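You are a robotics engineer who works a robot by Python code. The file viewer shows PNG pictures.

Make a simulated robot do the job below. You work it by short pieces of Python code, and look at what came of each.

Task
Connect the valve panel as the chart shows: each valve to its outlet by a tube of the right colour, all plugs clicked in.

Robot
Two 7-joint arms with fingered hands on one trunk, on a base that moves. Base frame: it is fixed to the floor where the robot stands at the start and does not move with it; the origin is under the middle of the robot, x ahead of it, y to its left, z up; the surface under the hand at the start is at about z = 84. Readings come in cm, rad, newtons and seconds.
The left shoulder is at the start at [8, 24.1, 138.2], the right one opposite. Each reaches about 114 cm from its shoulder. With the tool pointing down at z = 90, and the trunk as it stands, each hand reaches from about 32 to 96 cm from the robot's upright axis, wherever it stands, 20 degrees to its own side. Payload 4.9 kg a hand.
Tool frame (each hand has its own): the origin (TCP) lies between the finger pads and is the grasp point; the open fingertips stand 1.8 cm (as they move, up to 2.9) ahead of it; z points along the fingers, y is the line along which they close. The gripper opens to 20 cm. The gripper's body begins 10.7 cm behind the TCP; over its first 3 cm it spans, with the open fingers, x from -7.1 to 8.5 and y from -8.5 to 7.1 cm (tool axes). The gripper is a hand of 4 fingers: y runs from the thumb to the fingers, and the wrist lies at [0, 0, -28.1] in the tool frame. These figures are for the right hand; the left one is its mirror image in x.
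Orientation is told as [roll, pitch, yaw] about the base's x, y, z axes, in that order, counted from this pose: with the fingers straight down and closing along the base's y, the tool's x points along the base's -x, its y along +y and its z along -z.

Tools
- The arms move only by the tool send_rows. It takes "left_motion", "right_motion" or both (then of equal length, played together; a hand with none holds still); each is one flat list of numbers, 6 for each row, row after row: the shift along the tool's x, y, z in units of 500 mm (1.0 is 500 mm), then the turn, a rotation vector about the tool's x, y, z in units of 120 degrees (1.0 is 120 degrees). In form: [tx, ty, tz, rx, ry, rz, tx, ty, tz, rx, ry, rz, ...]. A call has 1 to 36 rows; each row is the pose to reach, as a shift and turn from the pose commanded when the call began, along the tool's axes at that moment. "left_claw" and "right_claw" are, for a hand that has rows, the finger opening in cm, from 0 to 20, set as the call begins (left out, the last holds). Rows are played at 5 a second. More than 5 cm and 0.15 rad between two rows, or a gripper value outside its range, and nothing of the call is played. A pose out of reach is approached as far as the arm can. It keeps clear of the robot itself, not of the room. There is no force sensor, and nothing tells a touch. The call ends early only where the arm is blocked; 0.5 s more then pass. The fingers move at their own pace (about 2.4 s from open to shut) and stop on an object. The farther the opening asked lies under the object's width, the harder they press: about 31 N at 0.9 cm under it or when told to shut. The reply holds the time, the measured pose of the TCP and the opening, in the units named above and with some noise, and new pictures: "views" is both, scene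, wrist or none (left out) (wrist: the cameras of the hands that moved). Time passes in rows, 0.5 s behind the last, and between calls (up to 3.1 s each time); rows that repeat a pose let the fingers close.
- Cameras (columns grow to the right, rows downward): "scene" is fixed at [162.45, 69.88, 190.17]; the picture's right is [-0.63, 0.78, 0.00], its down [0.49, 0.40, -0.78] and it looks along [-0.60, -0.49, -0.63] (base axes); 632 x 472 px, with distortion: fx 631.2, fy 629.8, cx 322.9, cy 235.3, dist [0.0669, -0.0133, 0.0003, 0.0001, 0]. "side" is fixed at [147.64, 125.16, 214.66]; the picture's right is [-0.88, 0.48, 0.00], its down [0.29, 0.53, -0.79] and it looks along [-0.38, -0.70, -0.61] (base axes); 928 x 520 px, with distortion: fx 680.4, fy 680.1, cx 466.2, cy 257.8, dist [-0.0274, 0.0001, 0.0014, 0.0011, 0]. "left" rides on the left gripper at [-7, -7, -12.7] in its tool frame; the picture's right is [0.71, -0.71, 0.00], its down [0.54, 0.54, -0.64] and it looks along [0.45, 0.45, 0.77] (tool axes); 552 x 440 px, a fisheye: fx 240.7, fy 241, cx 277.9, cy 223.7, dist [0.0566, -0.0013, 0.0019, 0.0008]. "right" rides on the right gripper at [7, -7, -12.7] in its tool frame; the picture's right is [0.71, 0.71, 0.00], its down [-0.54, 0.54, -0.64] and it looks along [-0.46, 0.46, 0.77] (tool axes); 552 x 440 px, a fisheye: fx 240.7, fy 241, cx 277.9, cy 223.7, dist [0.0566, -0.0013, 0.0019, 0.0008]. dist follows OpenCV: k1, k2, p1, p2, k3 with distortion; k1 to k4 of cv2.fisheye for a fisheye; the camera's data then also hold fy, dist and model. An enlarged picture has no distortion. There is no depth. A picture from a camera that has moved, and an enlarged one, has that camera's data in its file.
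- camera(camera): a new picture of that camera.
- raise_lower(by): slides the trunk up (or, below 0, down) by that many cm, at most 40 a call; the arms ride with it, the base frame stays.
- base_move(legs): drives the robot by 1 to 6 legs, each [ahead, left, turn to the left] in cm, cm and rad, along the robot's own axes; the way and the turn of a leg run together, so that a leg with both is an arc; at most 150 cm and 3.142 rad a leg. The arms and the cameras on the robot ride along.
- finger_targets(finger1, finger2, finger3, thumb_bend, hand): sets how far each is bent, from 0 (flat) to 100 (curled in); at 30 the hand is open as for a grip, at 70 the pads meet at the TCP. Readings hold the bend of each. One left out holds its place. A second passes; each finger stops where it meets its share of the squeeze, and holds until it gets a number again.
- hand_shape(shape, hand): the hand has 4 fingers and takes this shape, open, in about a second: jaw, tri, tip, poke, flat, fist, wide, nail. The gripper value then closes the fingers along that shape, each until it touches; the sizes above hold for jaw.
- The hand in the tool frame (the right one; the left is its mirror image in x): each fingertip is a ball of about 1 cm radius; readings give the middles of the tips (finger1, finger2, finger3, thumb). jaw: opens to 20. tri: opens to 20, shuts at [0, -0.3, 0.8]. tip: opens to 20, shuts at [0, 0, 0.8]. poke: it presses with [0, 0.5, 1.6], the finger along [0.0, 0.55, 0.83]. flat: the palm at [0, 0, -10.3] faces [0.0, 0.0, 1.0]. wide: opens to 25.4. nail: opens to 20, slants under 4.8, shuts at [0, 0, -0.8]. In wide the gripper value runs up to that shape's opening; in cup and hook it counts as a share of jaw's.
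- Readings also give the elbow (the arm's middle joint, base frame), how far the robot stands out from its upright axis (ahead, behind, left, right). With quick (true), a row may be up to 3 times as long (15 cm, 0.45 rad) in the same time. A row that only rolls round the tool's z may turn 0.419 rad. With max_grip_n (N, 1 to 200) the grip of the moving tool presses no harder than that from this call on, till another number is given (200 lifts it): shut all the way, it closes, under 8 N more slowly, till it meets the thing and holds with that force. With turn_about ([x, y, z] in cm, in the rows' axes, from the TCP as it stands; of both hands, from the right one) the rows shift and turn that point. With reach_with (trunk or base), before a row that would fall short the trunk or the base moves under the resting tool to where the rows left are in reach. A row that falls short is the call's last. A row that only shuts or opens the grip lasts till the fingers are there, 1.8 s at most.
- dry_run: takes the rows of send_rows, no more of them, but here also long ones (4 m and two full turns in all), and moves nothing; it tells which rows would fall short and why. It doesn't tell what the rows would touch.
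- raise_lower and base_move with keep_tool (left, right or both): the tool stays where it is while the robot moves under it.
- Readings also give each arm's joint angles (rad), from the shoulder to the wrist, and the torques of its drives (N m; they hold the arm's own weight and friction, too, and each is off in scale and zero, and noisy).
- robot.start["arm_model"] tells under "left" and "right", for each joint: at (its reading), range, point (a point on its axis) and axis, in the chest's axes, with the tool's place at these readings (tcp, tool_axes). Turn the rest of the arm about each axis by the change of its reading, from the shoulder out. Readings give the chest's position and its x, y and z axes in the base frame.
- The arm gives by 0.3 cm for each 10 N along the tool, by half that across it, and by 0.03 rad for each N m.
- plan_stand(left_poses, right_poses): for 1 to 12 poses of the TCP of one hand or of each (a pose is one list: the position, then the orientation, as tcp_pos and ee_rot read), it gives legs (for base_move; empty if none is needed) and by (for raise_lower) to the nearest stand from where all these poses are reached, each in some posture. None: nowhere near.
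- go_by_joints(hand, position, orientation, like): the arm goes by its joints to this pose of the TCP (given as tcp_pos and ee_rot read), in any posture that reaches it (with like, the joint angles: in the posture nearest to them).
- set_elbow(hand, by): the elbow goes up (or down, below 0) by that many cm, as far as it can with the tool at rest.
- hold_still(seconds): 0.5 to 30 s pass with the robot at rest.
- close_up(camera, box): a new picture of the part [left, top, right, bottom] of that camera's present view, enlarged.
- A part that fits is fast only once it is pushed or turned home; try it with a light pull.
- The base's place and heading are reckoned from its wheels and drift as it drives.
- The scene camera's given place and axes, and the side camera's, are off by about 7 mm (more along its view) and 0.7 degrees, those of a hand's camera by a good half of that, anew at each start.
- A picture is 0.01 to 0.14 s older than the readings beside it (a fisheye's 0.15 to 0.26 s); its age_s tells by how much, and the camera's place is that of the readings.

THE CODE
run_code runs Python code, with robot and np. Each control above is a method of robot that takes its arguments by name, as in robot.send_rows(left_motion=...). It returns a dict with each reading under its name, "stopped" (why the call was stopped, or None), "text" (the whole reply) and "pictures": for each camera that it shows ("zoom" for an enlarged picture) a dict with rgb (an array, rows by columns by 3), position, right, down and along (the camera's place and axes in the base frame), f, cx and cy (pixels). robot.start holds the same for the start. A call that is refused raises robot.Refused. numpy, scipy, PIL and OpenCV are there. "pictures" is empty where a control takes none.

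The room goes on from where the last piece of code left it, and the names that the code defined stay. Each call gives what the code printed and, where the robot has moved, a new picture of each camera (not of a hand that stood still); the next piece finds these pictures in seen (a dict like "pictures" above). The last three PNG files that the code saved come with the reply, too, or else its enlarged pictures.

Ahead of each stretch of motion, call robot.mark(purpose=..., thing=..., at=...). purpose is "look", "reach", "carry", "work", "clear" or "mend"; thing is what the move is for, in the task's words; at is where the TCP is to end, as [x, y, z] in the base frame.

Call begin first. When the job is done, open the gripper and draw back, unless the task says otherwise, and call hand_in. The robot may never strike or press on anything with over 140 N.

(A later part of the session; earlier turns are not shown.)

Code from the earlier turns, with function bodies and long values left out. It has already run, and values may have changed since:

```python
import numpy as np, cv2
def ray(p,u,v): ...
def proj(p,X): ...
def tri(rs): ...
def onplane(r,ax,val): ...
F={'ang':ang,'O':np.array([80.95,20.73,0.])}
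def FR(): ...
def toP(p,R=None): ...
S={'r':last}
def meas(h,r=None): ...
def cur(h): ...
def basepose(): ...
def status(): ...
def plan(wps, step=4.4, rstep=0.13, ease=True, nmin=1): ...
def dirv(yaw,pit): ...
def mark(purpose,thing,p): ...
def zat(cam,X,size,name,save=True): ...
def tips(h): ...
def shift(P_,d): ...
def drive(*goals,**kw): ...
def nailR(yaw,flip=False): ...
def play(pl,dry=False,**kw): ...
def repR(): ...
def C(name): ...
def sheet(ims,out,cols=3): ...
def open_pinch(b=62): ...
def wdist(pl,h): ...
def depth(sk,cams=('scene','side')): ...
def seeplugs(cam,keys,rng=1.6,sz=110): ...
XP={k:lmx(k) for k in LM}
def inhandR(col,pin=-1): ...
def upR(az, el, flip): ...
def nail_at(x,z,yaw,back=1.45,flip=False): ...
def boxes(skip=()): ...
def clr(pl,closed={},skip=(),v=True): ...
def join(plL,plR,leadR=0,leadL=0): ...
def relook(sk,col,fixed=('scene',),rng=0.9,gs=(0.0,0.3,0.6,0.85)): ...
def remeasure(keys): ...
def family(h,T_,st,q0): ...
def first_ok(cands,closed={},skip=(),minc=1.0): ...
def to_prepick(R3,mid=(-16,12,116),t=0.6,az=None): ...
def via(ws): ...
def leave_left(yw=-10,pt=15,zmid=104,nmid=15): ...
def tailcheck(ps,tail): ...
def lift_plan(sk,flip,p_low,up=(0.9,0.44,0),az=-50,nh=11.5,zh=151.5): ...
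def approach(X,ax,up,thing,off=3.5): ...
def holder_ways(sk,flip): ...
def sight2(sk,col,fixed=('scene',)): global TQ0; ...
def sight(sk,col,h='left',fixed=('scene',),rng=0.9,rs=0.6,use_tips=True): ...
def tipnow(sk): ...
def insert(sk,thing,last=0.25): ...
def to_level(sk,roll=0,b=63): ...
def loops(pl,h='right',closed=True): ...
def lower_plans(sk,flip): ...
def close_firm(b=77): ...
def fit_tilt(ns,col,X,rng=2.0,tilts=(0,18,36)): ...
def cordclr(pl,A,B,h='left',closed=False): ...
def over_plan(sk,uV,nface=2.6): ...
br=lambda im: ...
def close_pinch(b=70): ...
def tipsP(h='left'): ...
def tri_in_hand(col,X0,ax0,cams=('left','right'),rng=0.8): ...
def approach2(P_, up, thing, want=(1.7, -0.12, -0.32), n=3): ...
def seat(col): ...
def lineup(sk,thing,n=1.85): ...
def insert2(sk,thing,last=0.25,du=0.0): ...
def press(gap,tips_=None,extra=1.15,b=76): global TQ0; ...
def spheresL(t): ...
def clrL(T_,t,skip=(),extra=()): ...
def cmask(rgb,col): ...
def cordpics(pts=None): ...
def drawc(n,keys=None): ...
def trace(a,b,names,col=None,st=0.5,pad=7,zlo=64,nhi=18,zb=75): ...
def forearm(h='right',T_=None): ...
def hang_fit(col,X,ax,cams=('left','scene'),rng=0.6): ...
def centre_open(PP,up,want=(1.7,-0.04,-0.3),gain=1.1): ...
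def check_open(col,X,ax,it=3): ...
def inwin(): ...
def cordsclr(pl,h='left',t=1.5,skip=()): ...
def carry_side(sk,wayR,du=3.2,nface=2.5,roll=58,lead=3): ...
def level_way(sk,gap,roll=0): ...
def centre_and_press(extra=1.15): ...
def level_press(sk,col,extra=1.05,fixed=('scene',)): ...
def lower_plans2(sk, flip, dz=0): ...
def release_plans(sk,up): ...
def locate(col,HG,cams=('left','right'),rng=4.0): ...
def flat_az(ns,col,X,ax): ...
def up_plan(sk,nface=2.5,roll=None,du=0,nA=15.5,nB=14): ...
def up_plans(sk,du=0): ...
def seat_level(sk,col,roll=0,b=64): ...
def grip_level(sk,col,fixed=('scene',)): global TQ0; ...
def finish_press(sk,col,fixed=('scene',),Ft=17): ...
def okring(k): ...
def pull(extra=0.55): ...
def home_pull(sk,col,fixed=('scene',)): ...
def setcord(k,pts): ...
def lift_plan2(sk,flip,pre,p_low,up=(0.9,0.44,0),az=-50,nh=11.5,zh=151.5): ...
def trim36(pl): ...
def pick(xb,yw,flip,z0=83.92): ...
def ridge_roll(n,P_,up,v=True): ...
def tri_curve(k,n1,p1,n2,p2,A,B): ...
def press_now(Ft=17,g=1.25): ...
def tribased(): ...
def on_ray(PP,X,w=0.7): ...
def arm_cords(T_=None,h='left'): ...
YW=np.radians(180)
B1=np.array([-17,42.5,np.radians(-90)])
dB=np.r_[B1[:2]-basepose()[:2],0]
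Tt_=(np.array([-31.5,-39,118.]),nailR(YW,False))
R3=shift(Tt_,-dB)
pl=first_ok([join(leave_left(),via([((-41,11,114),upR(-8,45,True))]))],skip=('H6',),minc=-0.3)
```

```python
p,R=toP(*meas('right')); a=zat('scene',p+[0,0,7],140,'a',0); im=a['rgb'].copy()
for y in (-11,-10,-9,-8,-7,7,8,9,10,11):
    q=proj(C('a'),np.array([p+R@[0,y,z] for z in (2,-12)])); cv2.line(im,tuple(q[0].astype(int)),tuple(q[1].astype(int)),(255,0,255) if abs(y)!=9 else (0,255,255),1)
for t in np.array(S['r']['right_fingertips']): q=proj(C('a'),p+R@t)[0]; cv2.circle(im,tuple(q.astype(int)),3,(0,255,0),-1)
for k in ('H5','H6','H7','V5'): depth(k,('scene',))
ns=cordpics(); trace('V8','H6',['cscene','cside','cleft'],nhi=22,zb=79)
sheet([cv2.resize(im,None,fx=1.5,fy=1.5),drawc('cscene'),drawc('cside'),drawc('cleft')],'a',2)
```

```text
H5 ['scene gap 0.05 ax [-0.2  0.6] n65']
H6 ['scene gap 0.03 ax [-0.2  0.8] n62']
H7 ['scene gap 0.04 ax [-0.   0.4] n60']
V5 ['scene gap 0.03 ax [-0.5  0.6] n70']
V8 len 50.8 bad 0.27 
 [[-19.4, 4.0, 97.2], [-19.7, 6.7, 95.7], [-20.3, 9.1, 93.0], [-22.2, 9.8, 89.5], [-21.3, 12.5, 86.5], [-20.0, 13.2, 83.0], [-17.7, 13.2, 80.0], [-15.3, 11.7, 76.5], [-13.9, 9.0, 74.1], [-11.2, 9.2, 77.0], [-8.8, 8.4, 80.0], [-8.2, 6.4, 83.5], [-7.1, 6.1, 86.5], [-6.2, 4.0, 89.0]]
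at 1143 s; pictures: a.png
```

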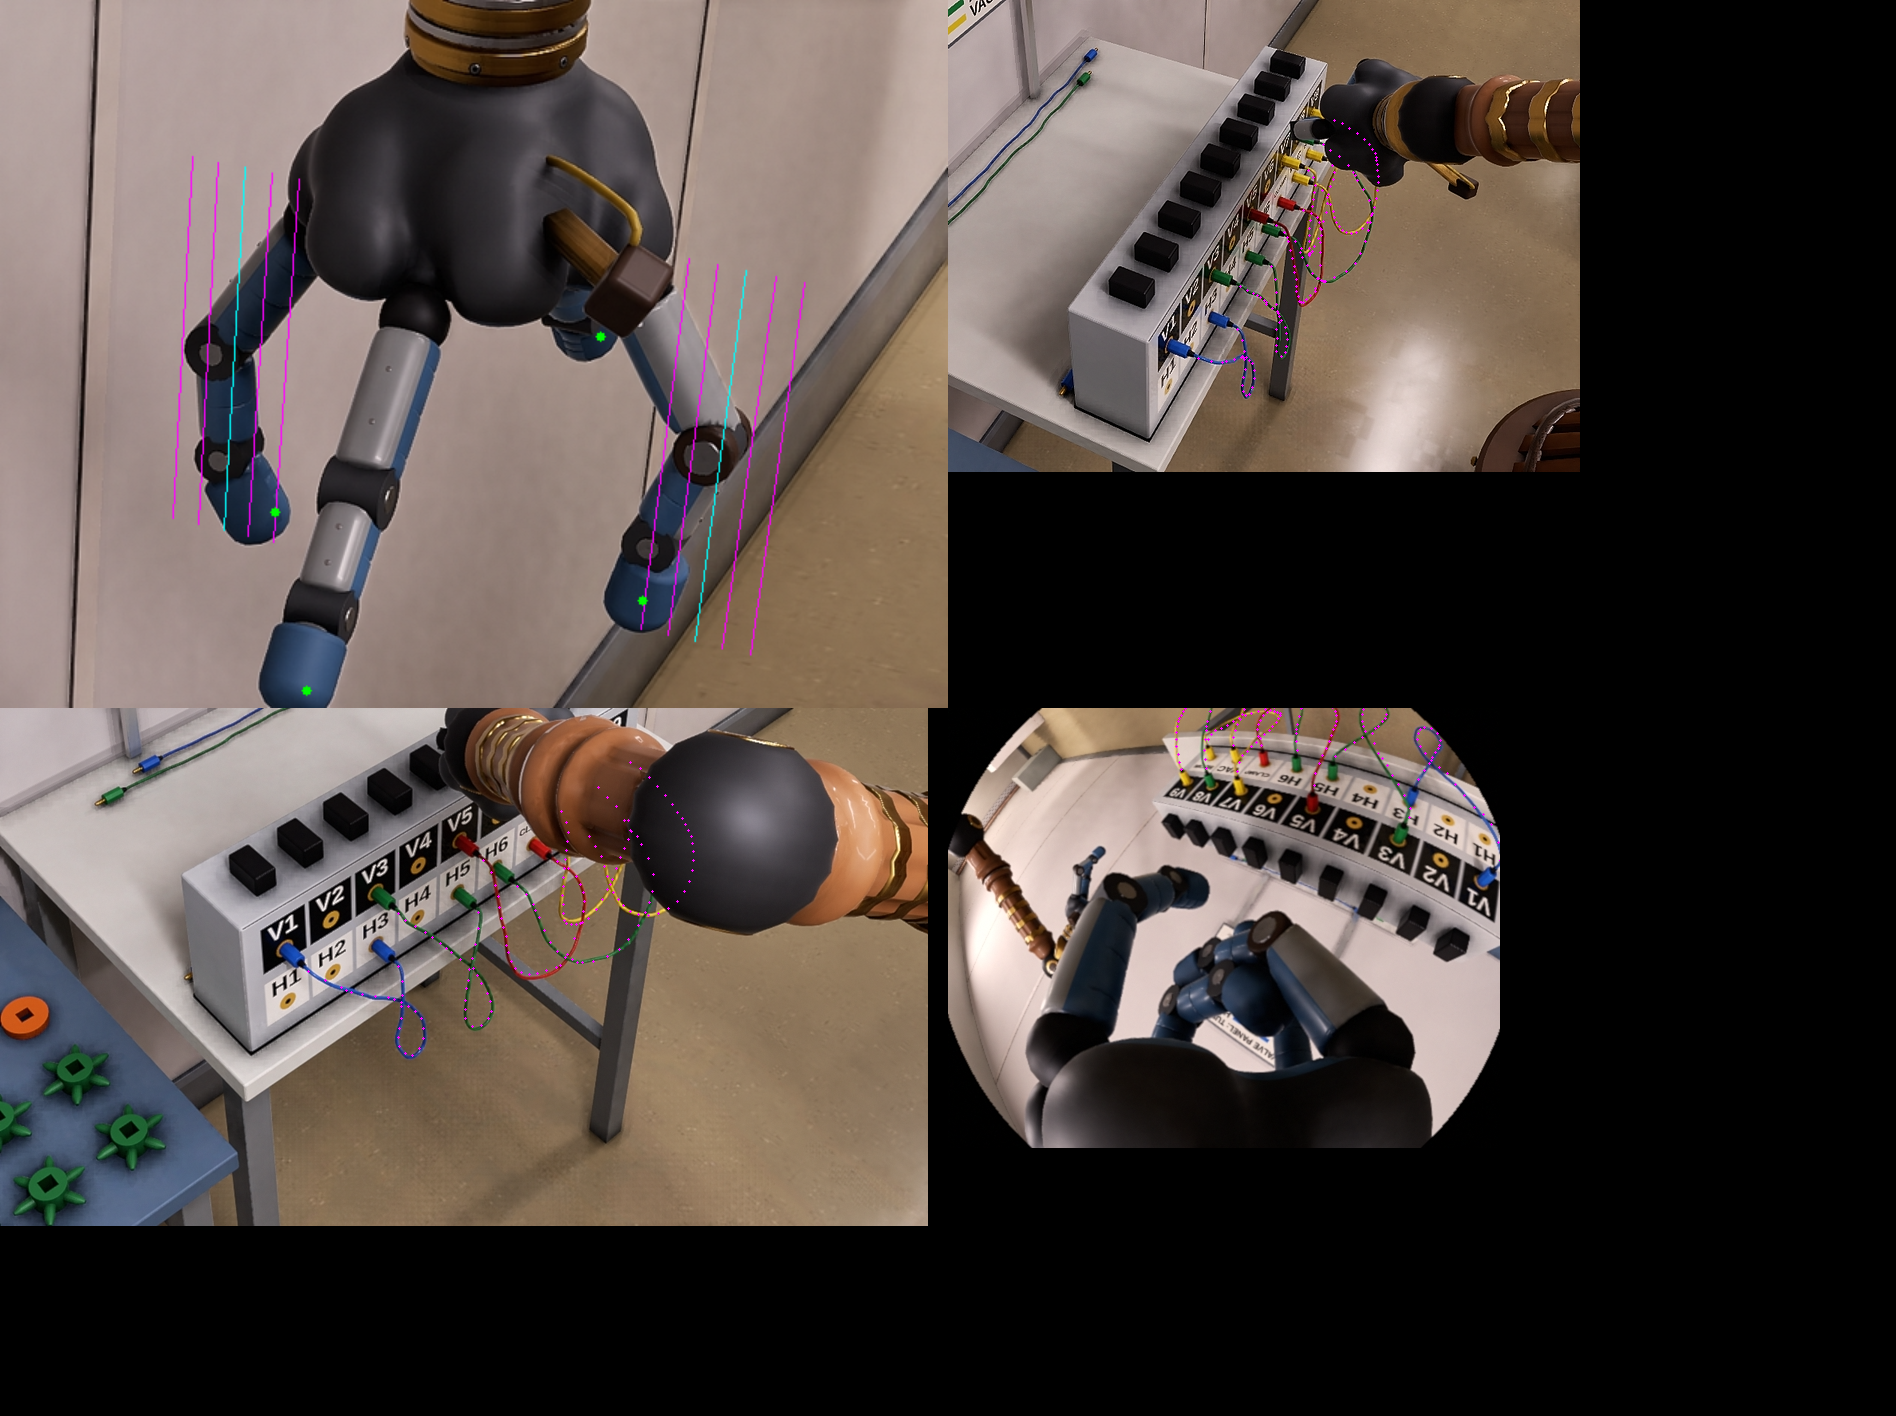

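```python
mark('reach','green tube',Tt_[0]); r=drive(B1); print(r.get('stopped')); status()
```

```text
None
t 1147.0 base [-16.75  42.58] -90.0 chest z 137.26
left tcp [ 12.91 -16.77 120.89] err [0. 0. 0.] [0. 0. 0.] elbow [ 45.68  29.17 160.53] q [ 1.53  2.14 -1.88  2.27 -0.16  0.31  1.82] bend [64.0, 100.0, 64.0, 93.0]
right tcp [-31.3  -39.16 117.99] err [0. 0. 0.] [0. 0. 0.] elbow [-56.16  -7.38 134.54] q [ 0.44  1.47 -1.2   1.26  1.35 -1.89  0.77] bend [0.0, 46.0, 0.0, 46.0]
at 1147 s; pictures: scene, right, left, side
```

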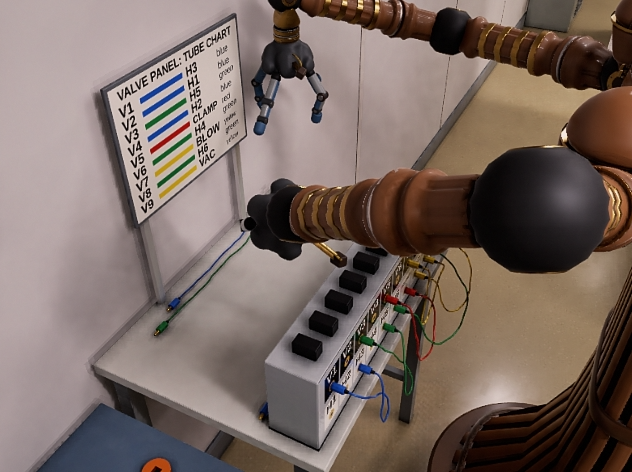

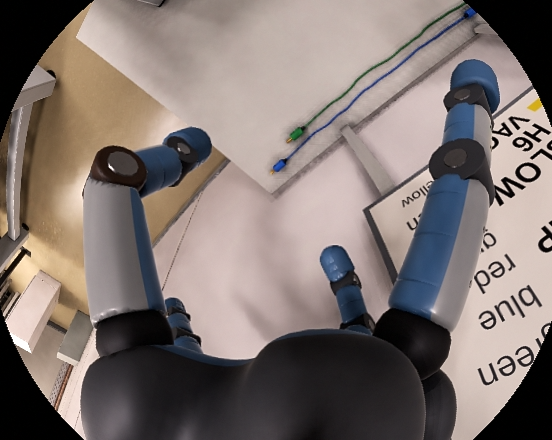

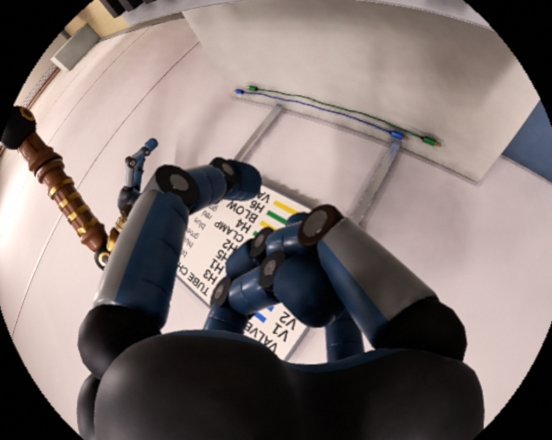

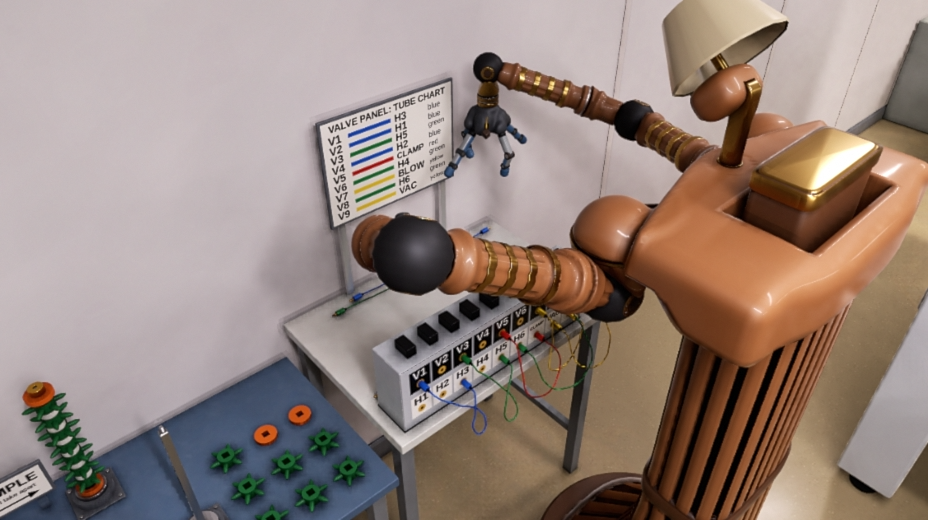

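```python
o=seeplugs('right',['g1R','b1R'],sz=70)
d=np.mean([o[k][:2]-XP[k][:2] for k in o],0); print(d)
a=zat('side',XP['g1R'][:3],90,'a',0); b=zat('scene',XP['g1R'][:3],70,'b',0)
```

```text
g1R ['pg1R'] g [-33.36 -45.82  84.61] yaw -180.4 pitch -0.0 roll -0 ['88/96']
   d [-0.55  0.83]
b1R ['pb1R'] b [-40.74 -48.47  84.61] yaw -179.8 pitch -0.0 roll -0 ['87/90']
   d [-0.55  0.98]
[-0.55  0.91]
at 1147 s; pictures: a.png
```

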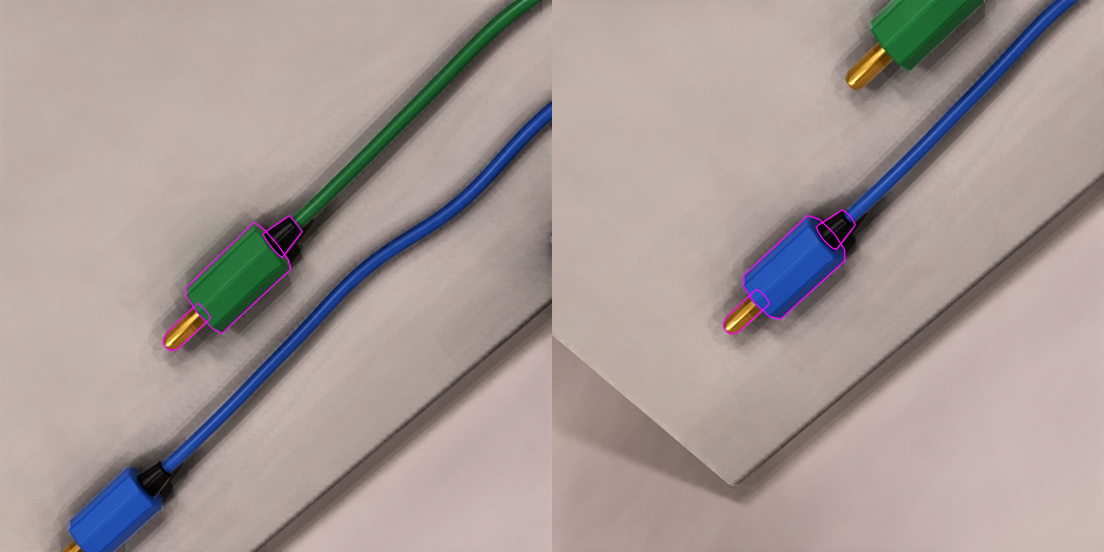

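```python
for q in ((205,435),(260,378),(300,333),(350,278),(400,243),(450,215)): print(onplane(ray(C('pg1R'),*q),2,84.05)-np.r_[d,0])
print('edge',onplane(ray(C('pg1R'),400,428),2,83.85)-np.r_[d,0])
F['O']=F['O']-FR()@np.array([-d[0],-d[1],0]); status()
```

```text
[-35.41 -49.67  84.05]
[-33.08 -49.52  84.05]
[-31.38 -49.34  84.05]
[-29.37 -49.15  84.05]
[-27.77 -49.38  84.05]
[-26.33 -49.77  84.05]
edge [-31.16 -53.73  83.85]
t 1147.0 base [-16.2   41.68] -90.0 chest z 137.26
left tcp [ 13.47 -17.67 120.89] err [0. 0. 0.] [0. 0. 0.] elbow [ 46.23  28.26 160.53] q [ 1.53  2.14 -1.88  2.27 -0.16  0.31  1.82] bend [64.0, 100.0, 64.0, 93.0]
right tcp [-30.74 -40.07 117.99] err [0. 0. 0.] [0. 0. 0.] elbow [-55.6   -8.28 134.54] q [ 0.44  1.47 -1.2   1.26  1.35 -1.89  0.77] bend [0.0, 46.0, 0.0, 46.0]
at 1147 s; pictures: none, as the robot has not moved
```

```python
Rn=nailR(YW,False); T91=(np.array([-31.1,-41.55,91.]),Rn)
pl=plan({'right':[T91]}); print(wdist(pl,'right')); pl=first_ok([pl]); 
mark('reach','green tube',[-31.1,-41.55,86]); play(pl); repR(); forearm()
```

```text
[75. 75. 75. 75. 76. 77. 78. 78.]
rows 8 every row is in reach
right chart 3.6 (row 4, at [  0.   4. -13.]); post2 5.2 (row 7, at [  0.   4. -13.]); wall 5.3 (row 7, at [ 0.   6.3 -4.6])
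candidate 0
tcp [-30.84 -41.39  90.89] err [ 0.26  0.16 -0.11] tips z [92.16 90.04 92.24 90.  ] [ 0.    7.06  0.84 -0.01 -6.95  0.9 ] open 11.97 tq [-1.45 37.05 11.86  4.98 -0.04  0.13  0.03]
forearm axis to ['panel 23.8', 'blocks 23.6', 'chart 9.5'] elbow [-53.54  -6.28 121.67]
at 1150 s; pictures: scene, right, side
```

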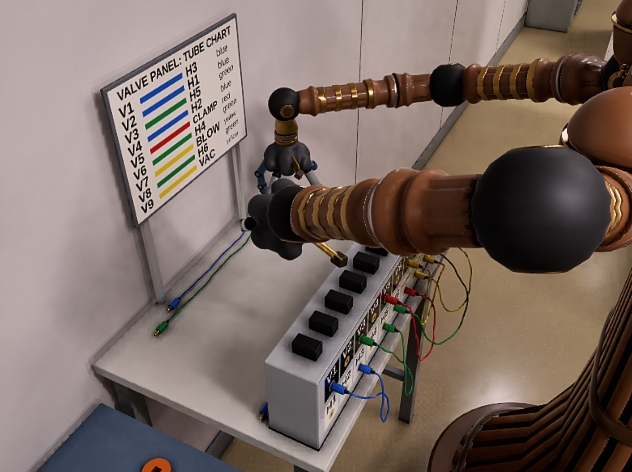

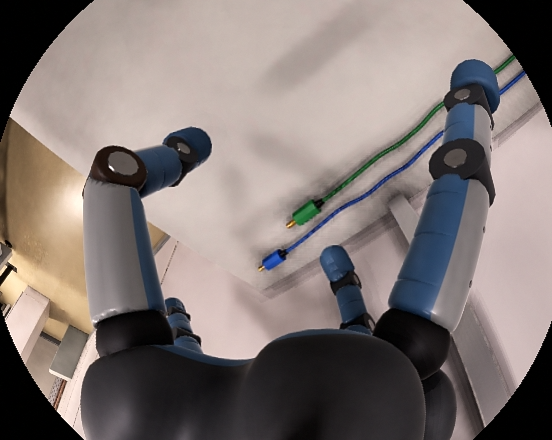

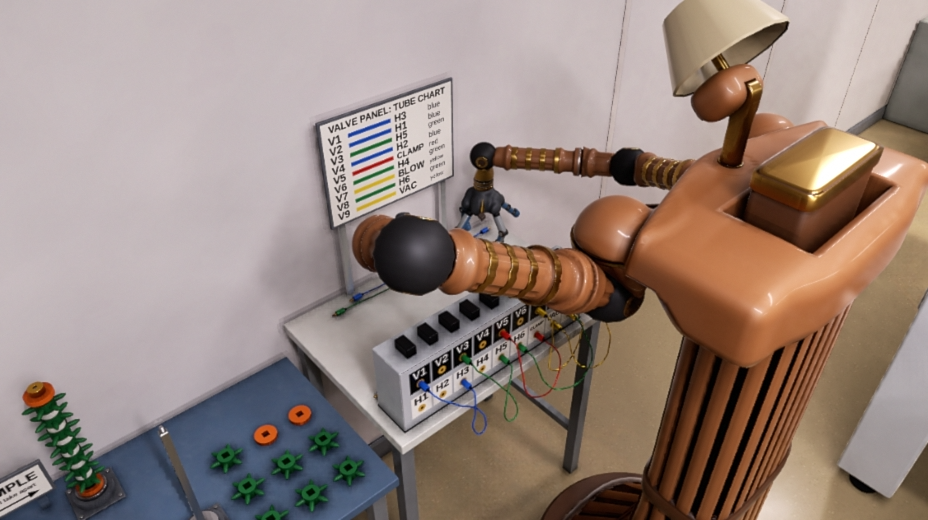

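```python
o=seeplugs('right',['g1R']); xb=o['g1R']; print(tips('right'))
```

```text
g1R ['pg1R'] g [-32.83 -46.89  84.61] yaw -179.9 pitch 0.0 roll -0 ['77/117']
   d [-0.03 -0.24]
[[-16.19 -41.29  92.16]
 [-30.83 -48.45  90.04]
 [-45.46 -41.44  92.24]
 [-30.87 -34.44  90.  ]]
at 1150 s; pictures: a.png
```

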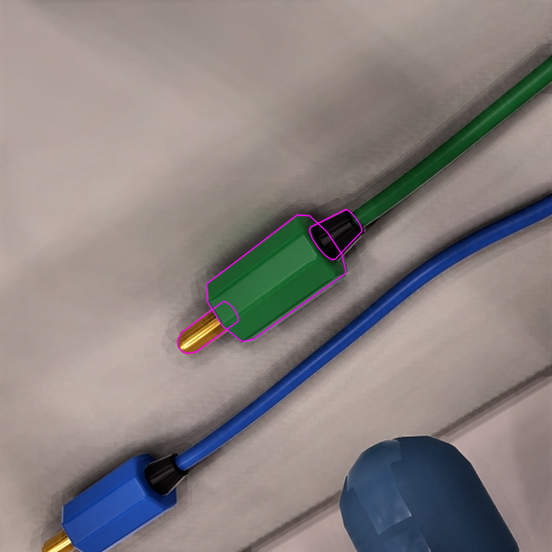

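```python
def rake(p0,R,dvec,zlow,lift=3.5):
    zc=cur('right')[0][2]; p0=np.array(p0,float); dvec=np.array(dvec,float); L_=np.linalg.norm(dvec); e=dvec/L_
    rows=[(np.r_[p0,z],R) for z in (zlow+3.0,zlow+1.5,zlow+0.5,zlow) if z<zc-0.5]
    rows+=[(np.r_[p0+e*s,zlow],R) for s in np.r_[0.3,np.linspace(1.1,L_,int(np.ceil((L_-1.1)/1.0))+1)]]
    rows+=[(np.r_[p0+dvec-e*0.3,zlow+0.6],R),(np.r_[p0+dvec-e*0.8,zlow+2.0],R),(np.r_[p0+dvec-e*1.3,zlow+lift],R)]
    return {'right':rows}
pl=rake([-31.25,-41.83],Rn,[0,4.2],85.8); pl=first_ok([pl],minc=-0.5)
mark('work','green tube',[-31.25,-37.6,86]); play(pl); repR()
```

```text
rows 13 every row is in reach
right table 1.8 (row 3, at [ 0.   2.3 -0.8]); chart 4.4 (row 0, at [  0.   0. -28.]); wall 5.0 (row 0, at [ 0.   6.3 -4.6])
candidate 0
tcp [-31.08 -38.96  89.3 ] err [ 0.17 -0.03  0.  ] tips z [90.57 88.45 90.65 88.48] [ 0.    7.06  0.84 -0.07 -6.96  0.83] open 11.97 tq [-2.21 36.45 12.25  4.93  0.04  0.03 -0.02]
at 1153 s; pictures: scene, right, side
```

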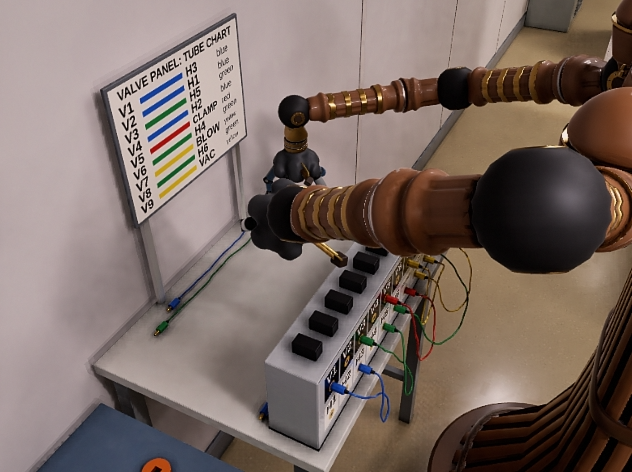

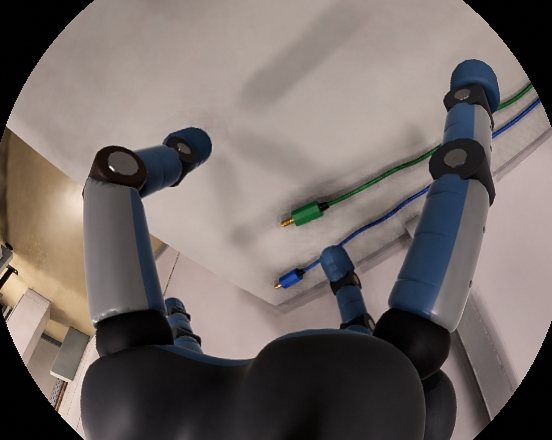

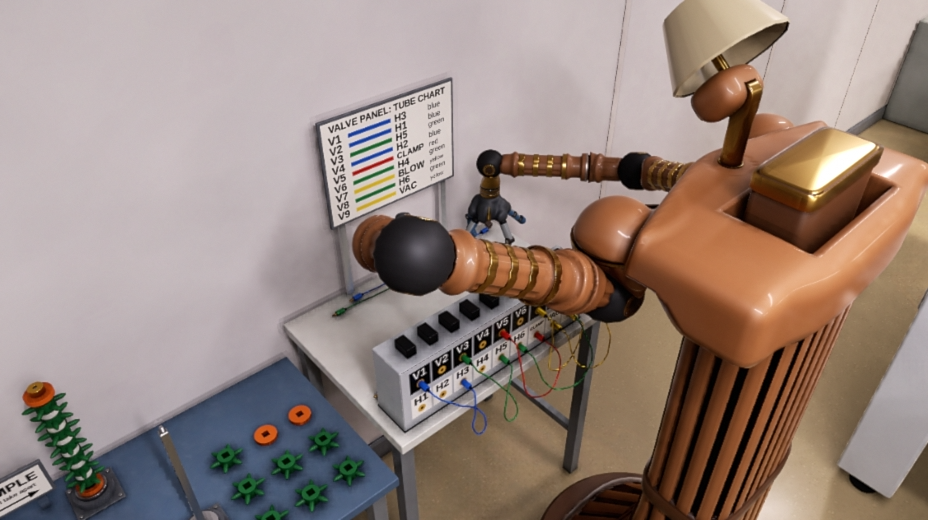

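```python
zat('right',[-32,-43,84.6],150,'a',0); sheet([C('a')['rgb']],'a',1)
```

```text
at 1153 s; pictures: a.png
```

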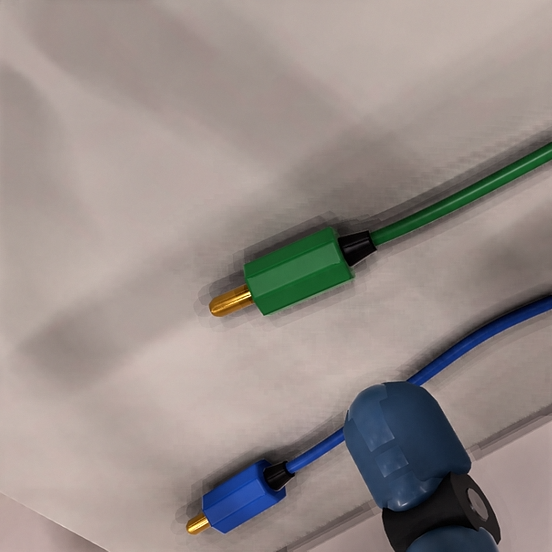

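```python
def guess(name,face,tail):
    f=onplane(ray(C(name),*face),2,84.61); t=onplane(ray(C(name),*tail),2,84.61); return np.r_[f,np.arctan2(f[1]-t[1],f[0]-t[0]),0,0]
XP['g1R']=guess('a',(252,289),(345,250)); print(XP['g1R']); o=seeplugs('right',['g1R'],rng=0.8); xb=o['g1R']; XP['g1R']=xb.copy(); YW=xb[3]
pl=plan({'right':[nail_at(xb,88.3,YW)]},step=1.2,nmin=7); pl=first_ok([pl]); print(wdist(pl,'right'))
```

```text
[-32.44 -42.93  84.61   2.86   0.     0.  ]
g1R ['pg1R'] g [-32.38 -43.04  84.61] yaw 165.7 pitch 0.0 roll -0 ['114/131']
   d [ 0.06 -0.1 ]
rows 7 every row is in reach
right chart 3.1 (row 6, at [  0.   0. -28.]); post2 3.1 (row 6, at [12.1  0.  -5. ]); wall 3.6 (row 6, at [ 0.   6.3 -4.6])
candidate 0
[76. 77. 78. 79. 79. 80. 80.]
at 1153 s; pictures: scene, side, a.png
```

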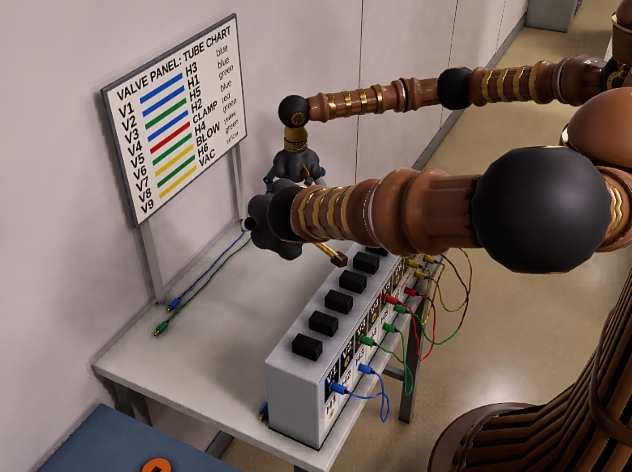

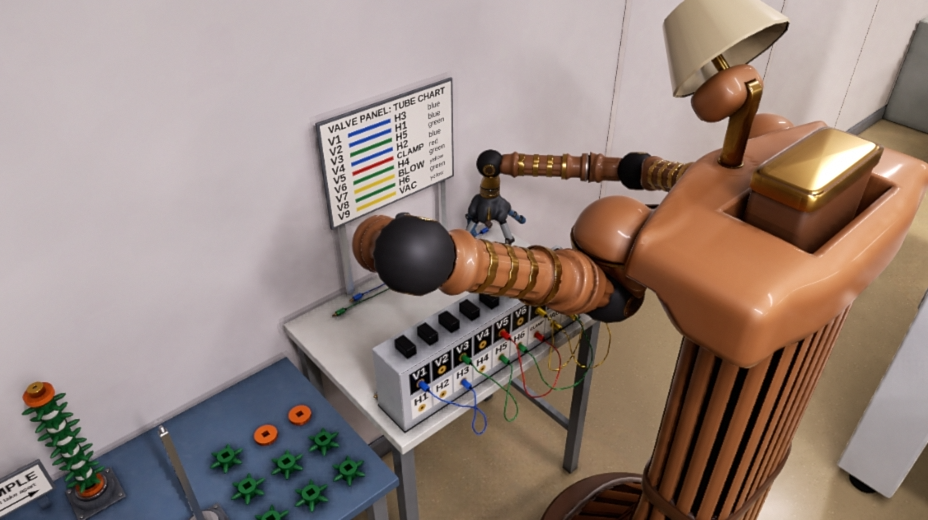

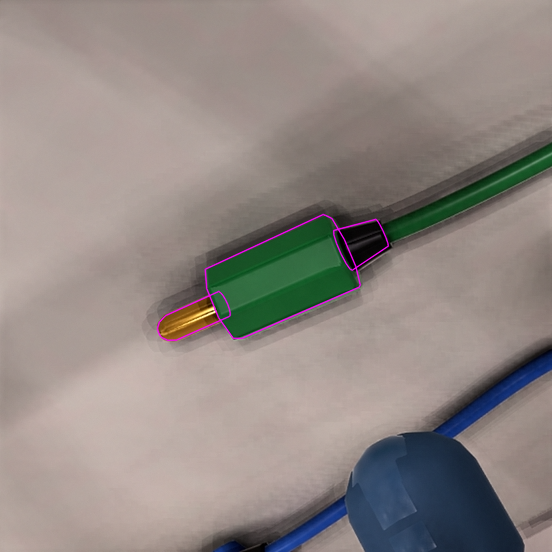

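```python
mark('reach','green tube',nail_at(xb,84.1,YW)[0]); play(pl,right_claw=2.8); repR()
```

```text
tcp [-30.84 -43.45  88.33] err [ 0.13 -0.05  0.03] tips z [89.53 89.25 89.59 89.16] [ 0.09  2.15 -0.92 -0.04 -2.95 -0.84] open 3.35 tq [-0.81 37.69 10.4   5.77 -0.14  0.16  0.02]
at 1155 s; pictures: scene, right, side
```

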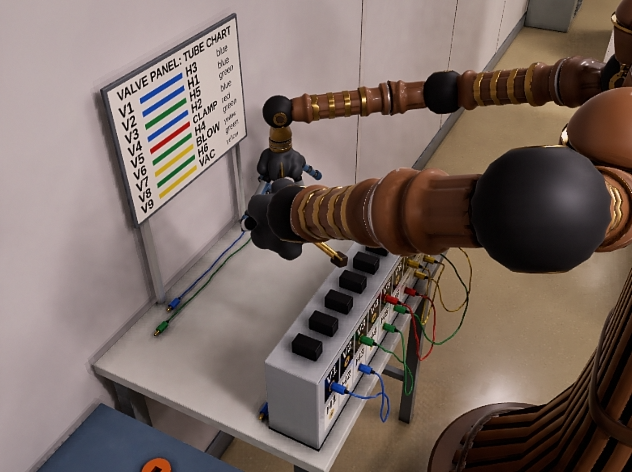

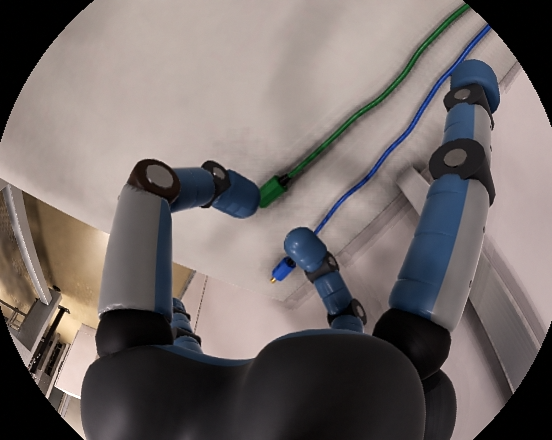

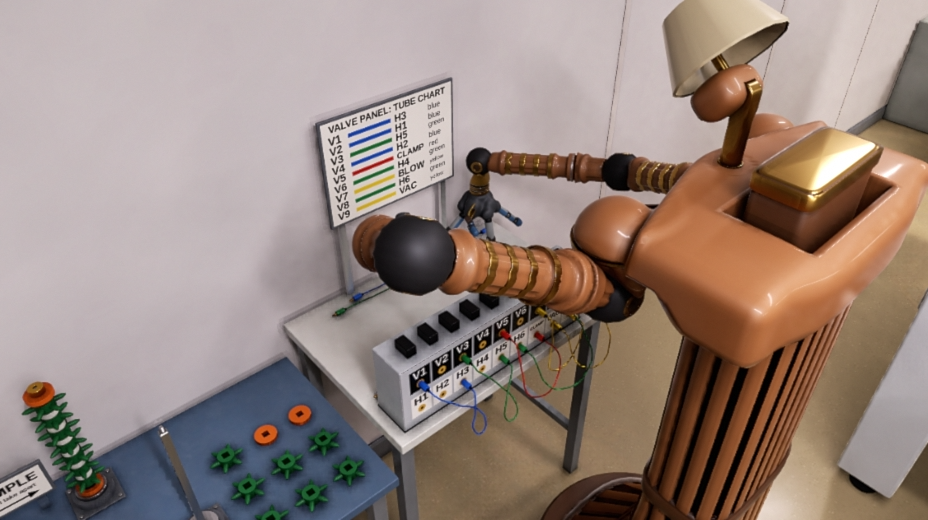

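```python
o=seeplugs('right',['g1R'],rng=0.6); print(o['g1R']-xb); repR()
```

```text
g1R ['pg1R'] g [-32.49 -42.92  84.61] yaw 164.7 pitch 0.0 roll -0 ['80/140']
   d [-0.11  0.11]
[-0.11  0.11 -0.   -0.02 -0.    0.  ]
tcp [-30.84 -43.45  88.33] err [ 0.13 -0.05  0.03] tips z [89.53 89.25 89.59 89.16] [ 0.09  2.15 -0.92 -0.04 -2.95 -0.84] open 3.35 tq [-0.81 37.69 10.4   5.77 -0.14  0.16  0.02]
at 1155 s; pictures: a.png
```

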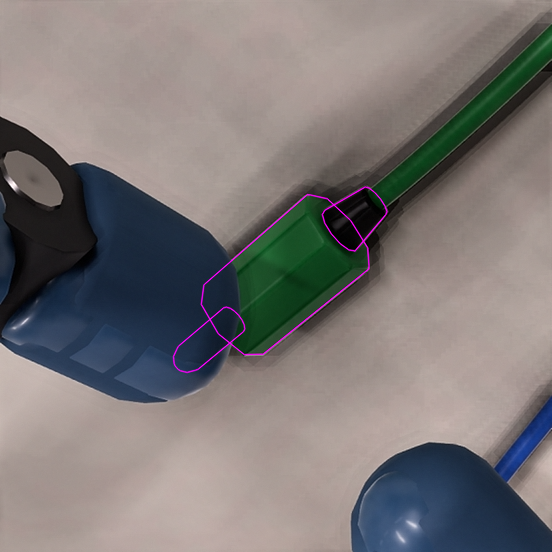

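```python
xb=(xb+o['g1R'])/2; YW=xb[3]; xb2=xb.copy(); xb2[:3]+=0.15*dirv(YW,0)
okp=pick(xb2,YW,False,z0=83.88); print(okp)
```

```text
tcp [-31.19 -43.43  84.17] err [ 0.06 -0.15  0.29] tips z [85.09 84.87 85.39 84.99] [-0.07  2.26 -0.7  -0.01 -2.32 -0.82] open 2.75 tq [-1.87 35.88  9.04  4.37 -0.06  0.03  0.06]
miss [-0.01 -0.12  0.29]
tcp [-31.16 -43.44  84.18] err [ 0.09 -0.15  0.3 ] tips z [85.07 85.04 85.43 85.  ] [ 0.    1.67 -0.85  0.03 -1.56 -0.82] open 1.38 tq [-1.43 36.07  9.11  3.86 -0.12 -0.06  0.06]
tcp [-31.19 -43.51  86.98] err [ 0.05 -0.23 -0.1 ] tips z [86.66 87.82 86.78 87.72] [-0.03  1.47 -0.84  0.02 -1.52 -0.74] open 1.11 tq [-1.79 38.2  10.64  4.79 -0.02  0.13 -0.02]
True
at 1158 s; pictures: scene, right, side
```

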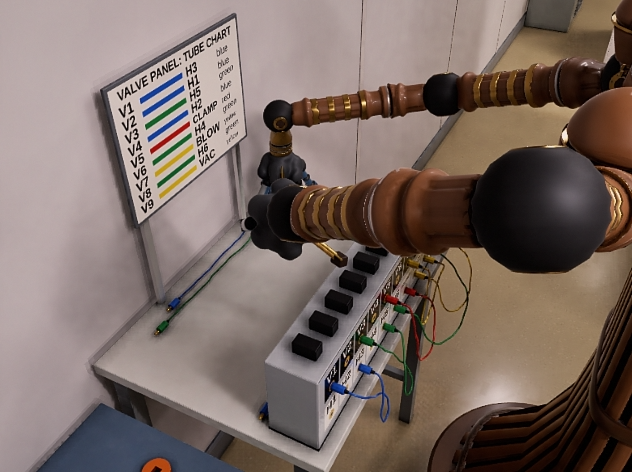

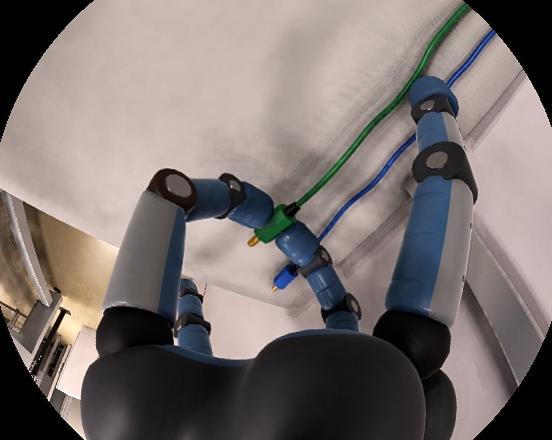

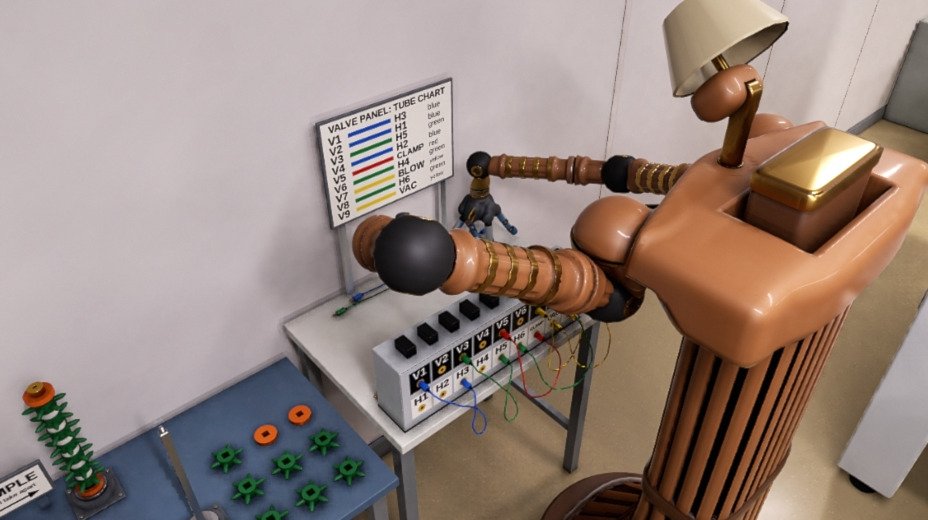

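```python
sheet([inhandR('g',pin=-1)],'a')
far=XP['g1L'][:3]
W=[(np.array([-29.5,-39.5,97.]),upR(178,78,False)),(np.array([-23,-36.3,110.]),upR(-130,55,False)),(np.array([-14,-35,121.]),upR(-88,37,False)),(np.array([-8,-34,126.]),upR(-65,28,False))]
pl=plan({'right':W}); print(len(pl['right']),wdist(pl,'right'),[round(float(np.linalg.norm(p-far)),1) for p,_ in pl['right']])
pl2={'right':pl['right'],'left':[cur('left')]*len(pl['right'])}; clr(pl2,{'right':True})
pl=first_ok([pl],{'right':True},minc=0.5)
```

```text
plug centre in tool [ 0.07  0.08 -0.81] axis [-1.   -0.02 -0.08] open 1.11 tips [-0.03  1.47 -0.84  0.02 -1.52 -0.74]
21 [80. 78. 76. 75. 74. 73. 71. 69. 68. 66. 64. 62. 60. 58. 56. 54. 53. 52. 51. 50. 50.] [52.1, 52.1, 52.2, 52.2, 52.2, 52.1, 52.0, 51.9, 51.7, 51.6, 51.6, 51.5, 51.5, 51.5, 51.5, 51.5, 51.6, 51.7, 51.7, 51.8, 51.9]
right chart 2.6 (row 2, at [  0.   4. -13.]); post2 3.9 (row 0, at [  4.   0. -13.]); wall 4.4 (row 0, at [ 0.   6.3 -4.6])
left blocks 12.3 (row 0, at [ 0.  -4.5 -5. ]); panel 15.7 (row 0, at [ 0.  -4.5 -5. ]); V1 23.7 (row 0, at [ -7.   -7.  -12.7])
hands 17.7 (row 20)
rows 21 every row is in reach
right chart 2.6 (row 2, at [  0.   4. -13.]); post2 3.9 (row 0, at [  4.   0. -13.]); wall 4.4 (row 0, at [ 0.   6.3 -4.6])
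candidate 0
at 1158 s; pictures: scene, side, a.png
```

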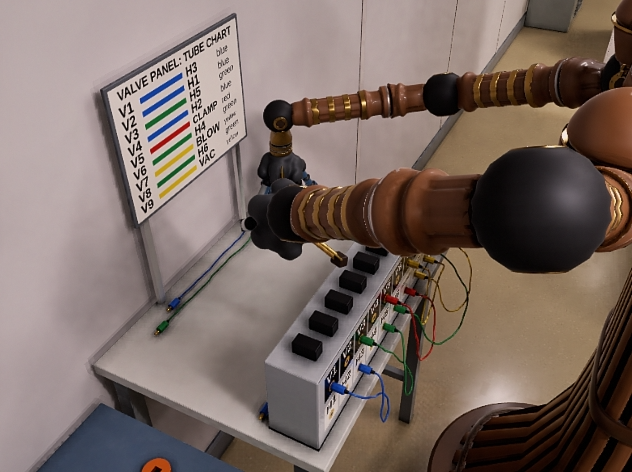

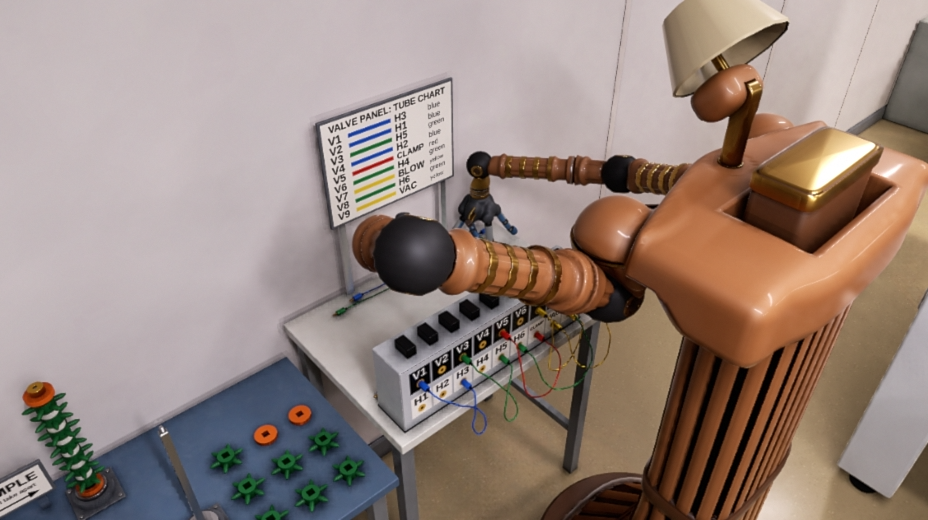

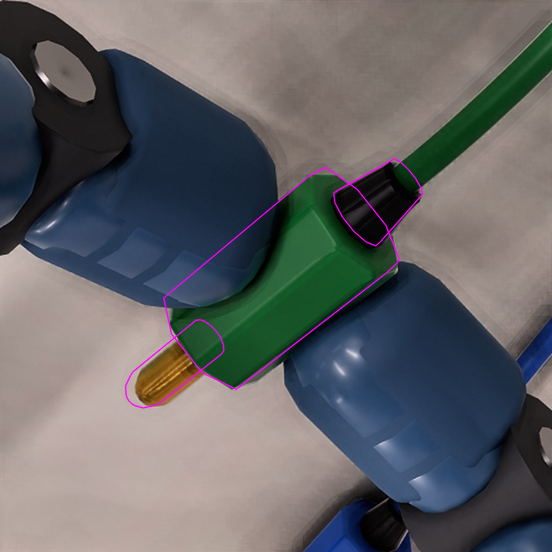

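```python
W[0]=(np.array([-30,-38.5,95.5]),upR(178,80,False))
pl=first_ok([plan({'right':W})],{'right':True},minc=2.5)
if pl: mark('carry','green tube',W[-1][0]); play(pl,right_claw=0,max_grip_n=12); repR(); status()
```

```text
rows 21 every row is in reach
right chart 3.3 (row 0, at [  0.   0. -28.]); post2 4.3 (row 0, at [  4.   0. -13.]); table 4.5 (row 0, at [12.6  0.  -1. ])
candidate 0
tcp [ -7.86 -33.91 126.12] err [0.14 0.09 0.12] tips z [115.68 126.55 136.75 126.49] [-0.03  1.47 -0.84  0.04 -1.4  -0.86] open 0.99 tq [-1.   27.67 15.33 -1.95 -1.87  0.38  0.02]
t 1162.8 base [-16.2   41.68] -90.0 chest z 137.25
left tcp [ 13.47 -17.7  120.96] err [ 0.   -0.03  0.07] [0. 0. 0.] elbow [ 46.1   27.7  160.44] q [ 1.53  2.14 -1.88  2.27 -0.16  0.31  1.82] bend [64.0, 100.0, 64.0, 93.0]
right tcp [ -7.86 -33.91 126.12] err [0.14 0.09 0.12] [ 0.15 -0.05 -0.26] elbow [-59.73  -6.4  143.88] q [ 0.54  1.72 -1.61  2.11  0.59 -1.13 -0.11] bend [26.0, 73.0, 19.0, 63.0]
at 1163 s; pictures: scene, right, side
```

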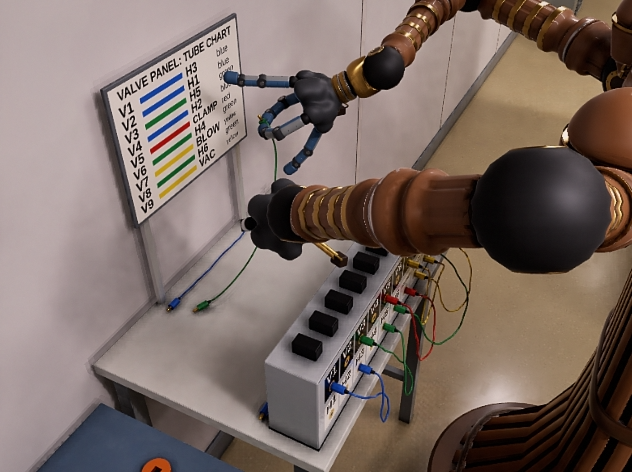

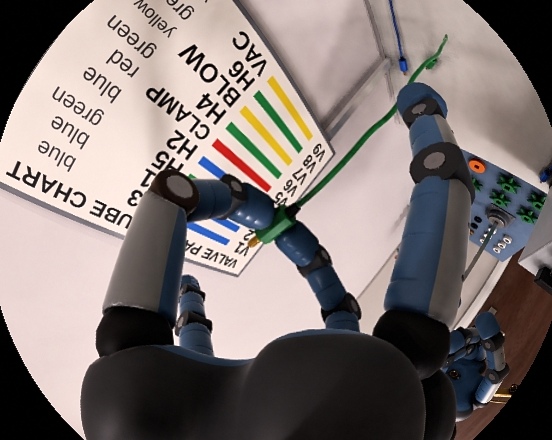

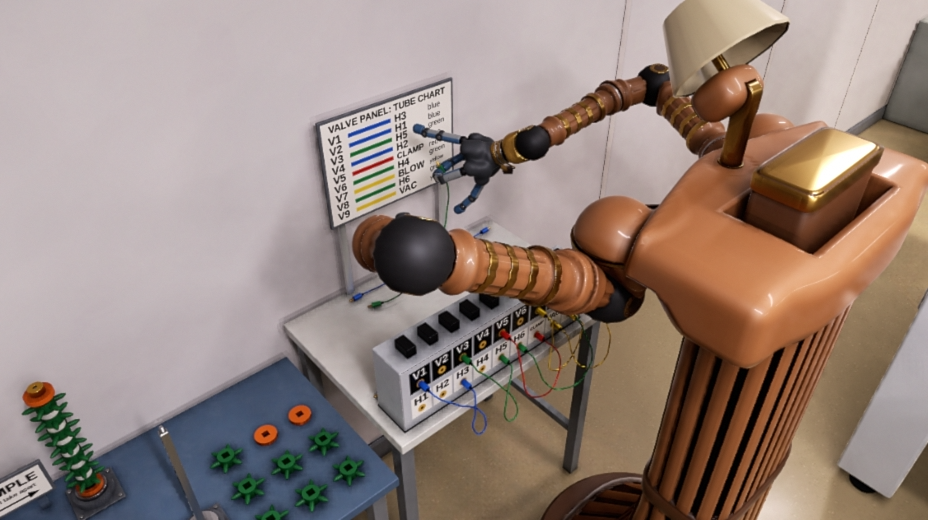

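```python
r=drive([-13,71,np.radians(-90)],keep_tool='right'); print(r.get('stopped')); status(); repR()
```

```text
None
t 1170.5 base [-12.93  70.99] -90.0 chest z 137.37
left tcp [ 16.89  11.56 120.94] err [0. 0. 0.] [0. 0. 0.] elbow [ 49.26  57.4  160.22] q [ 1.53  2.14 -1.88  2.27 -0.16  0.31  1.81] bend [64.0, 100.0, 64.0, 93.0]
right tcp [ -7.74 -34.27 126.01] err [0. 0. 0.] [0. 0. 0.] elbow [-46.74  19.3  142.62] q [ 0.31  1.71 -1.73  1.18  1.02 -0.55 -0.71] bend [26.0, 73.0, 19.0, 63.0]
tcp [ -7.74 -34.27 126.01] err [0. 0. 0.] tips z [115.59 126.44 136.62 126.38] [-0.03  1.47 -0.84  0.04 -1.4  -0.86] open 0.99 tq [-1.09 39.27 14.35 -3.69 -0.86  1.39  0.  ]
at 1171 s; pictures: scene, right, left, side
```

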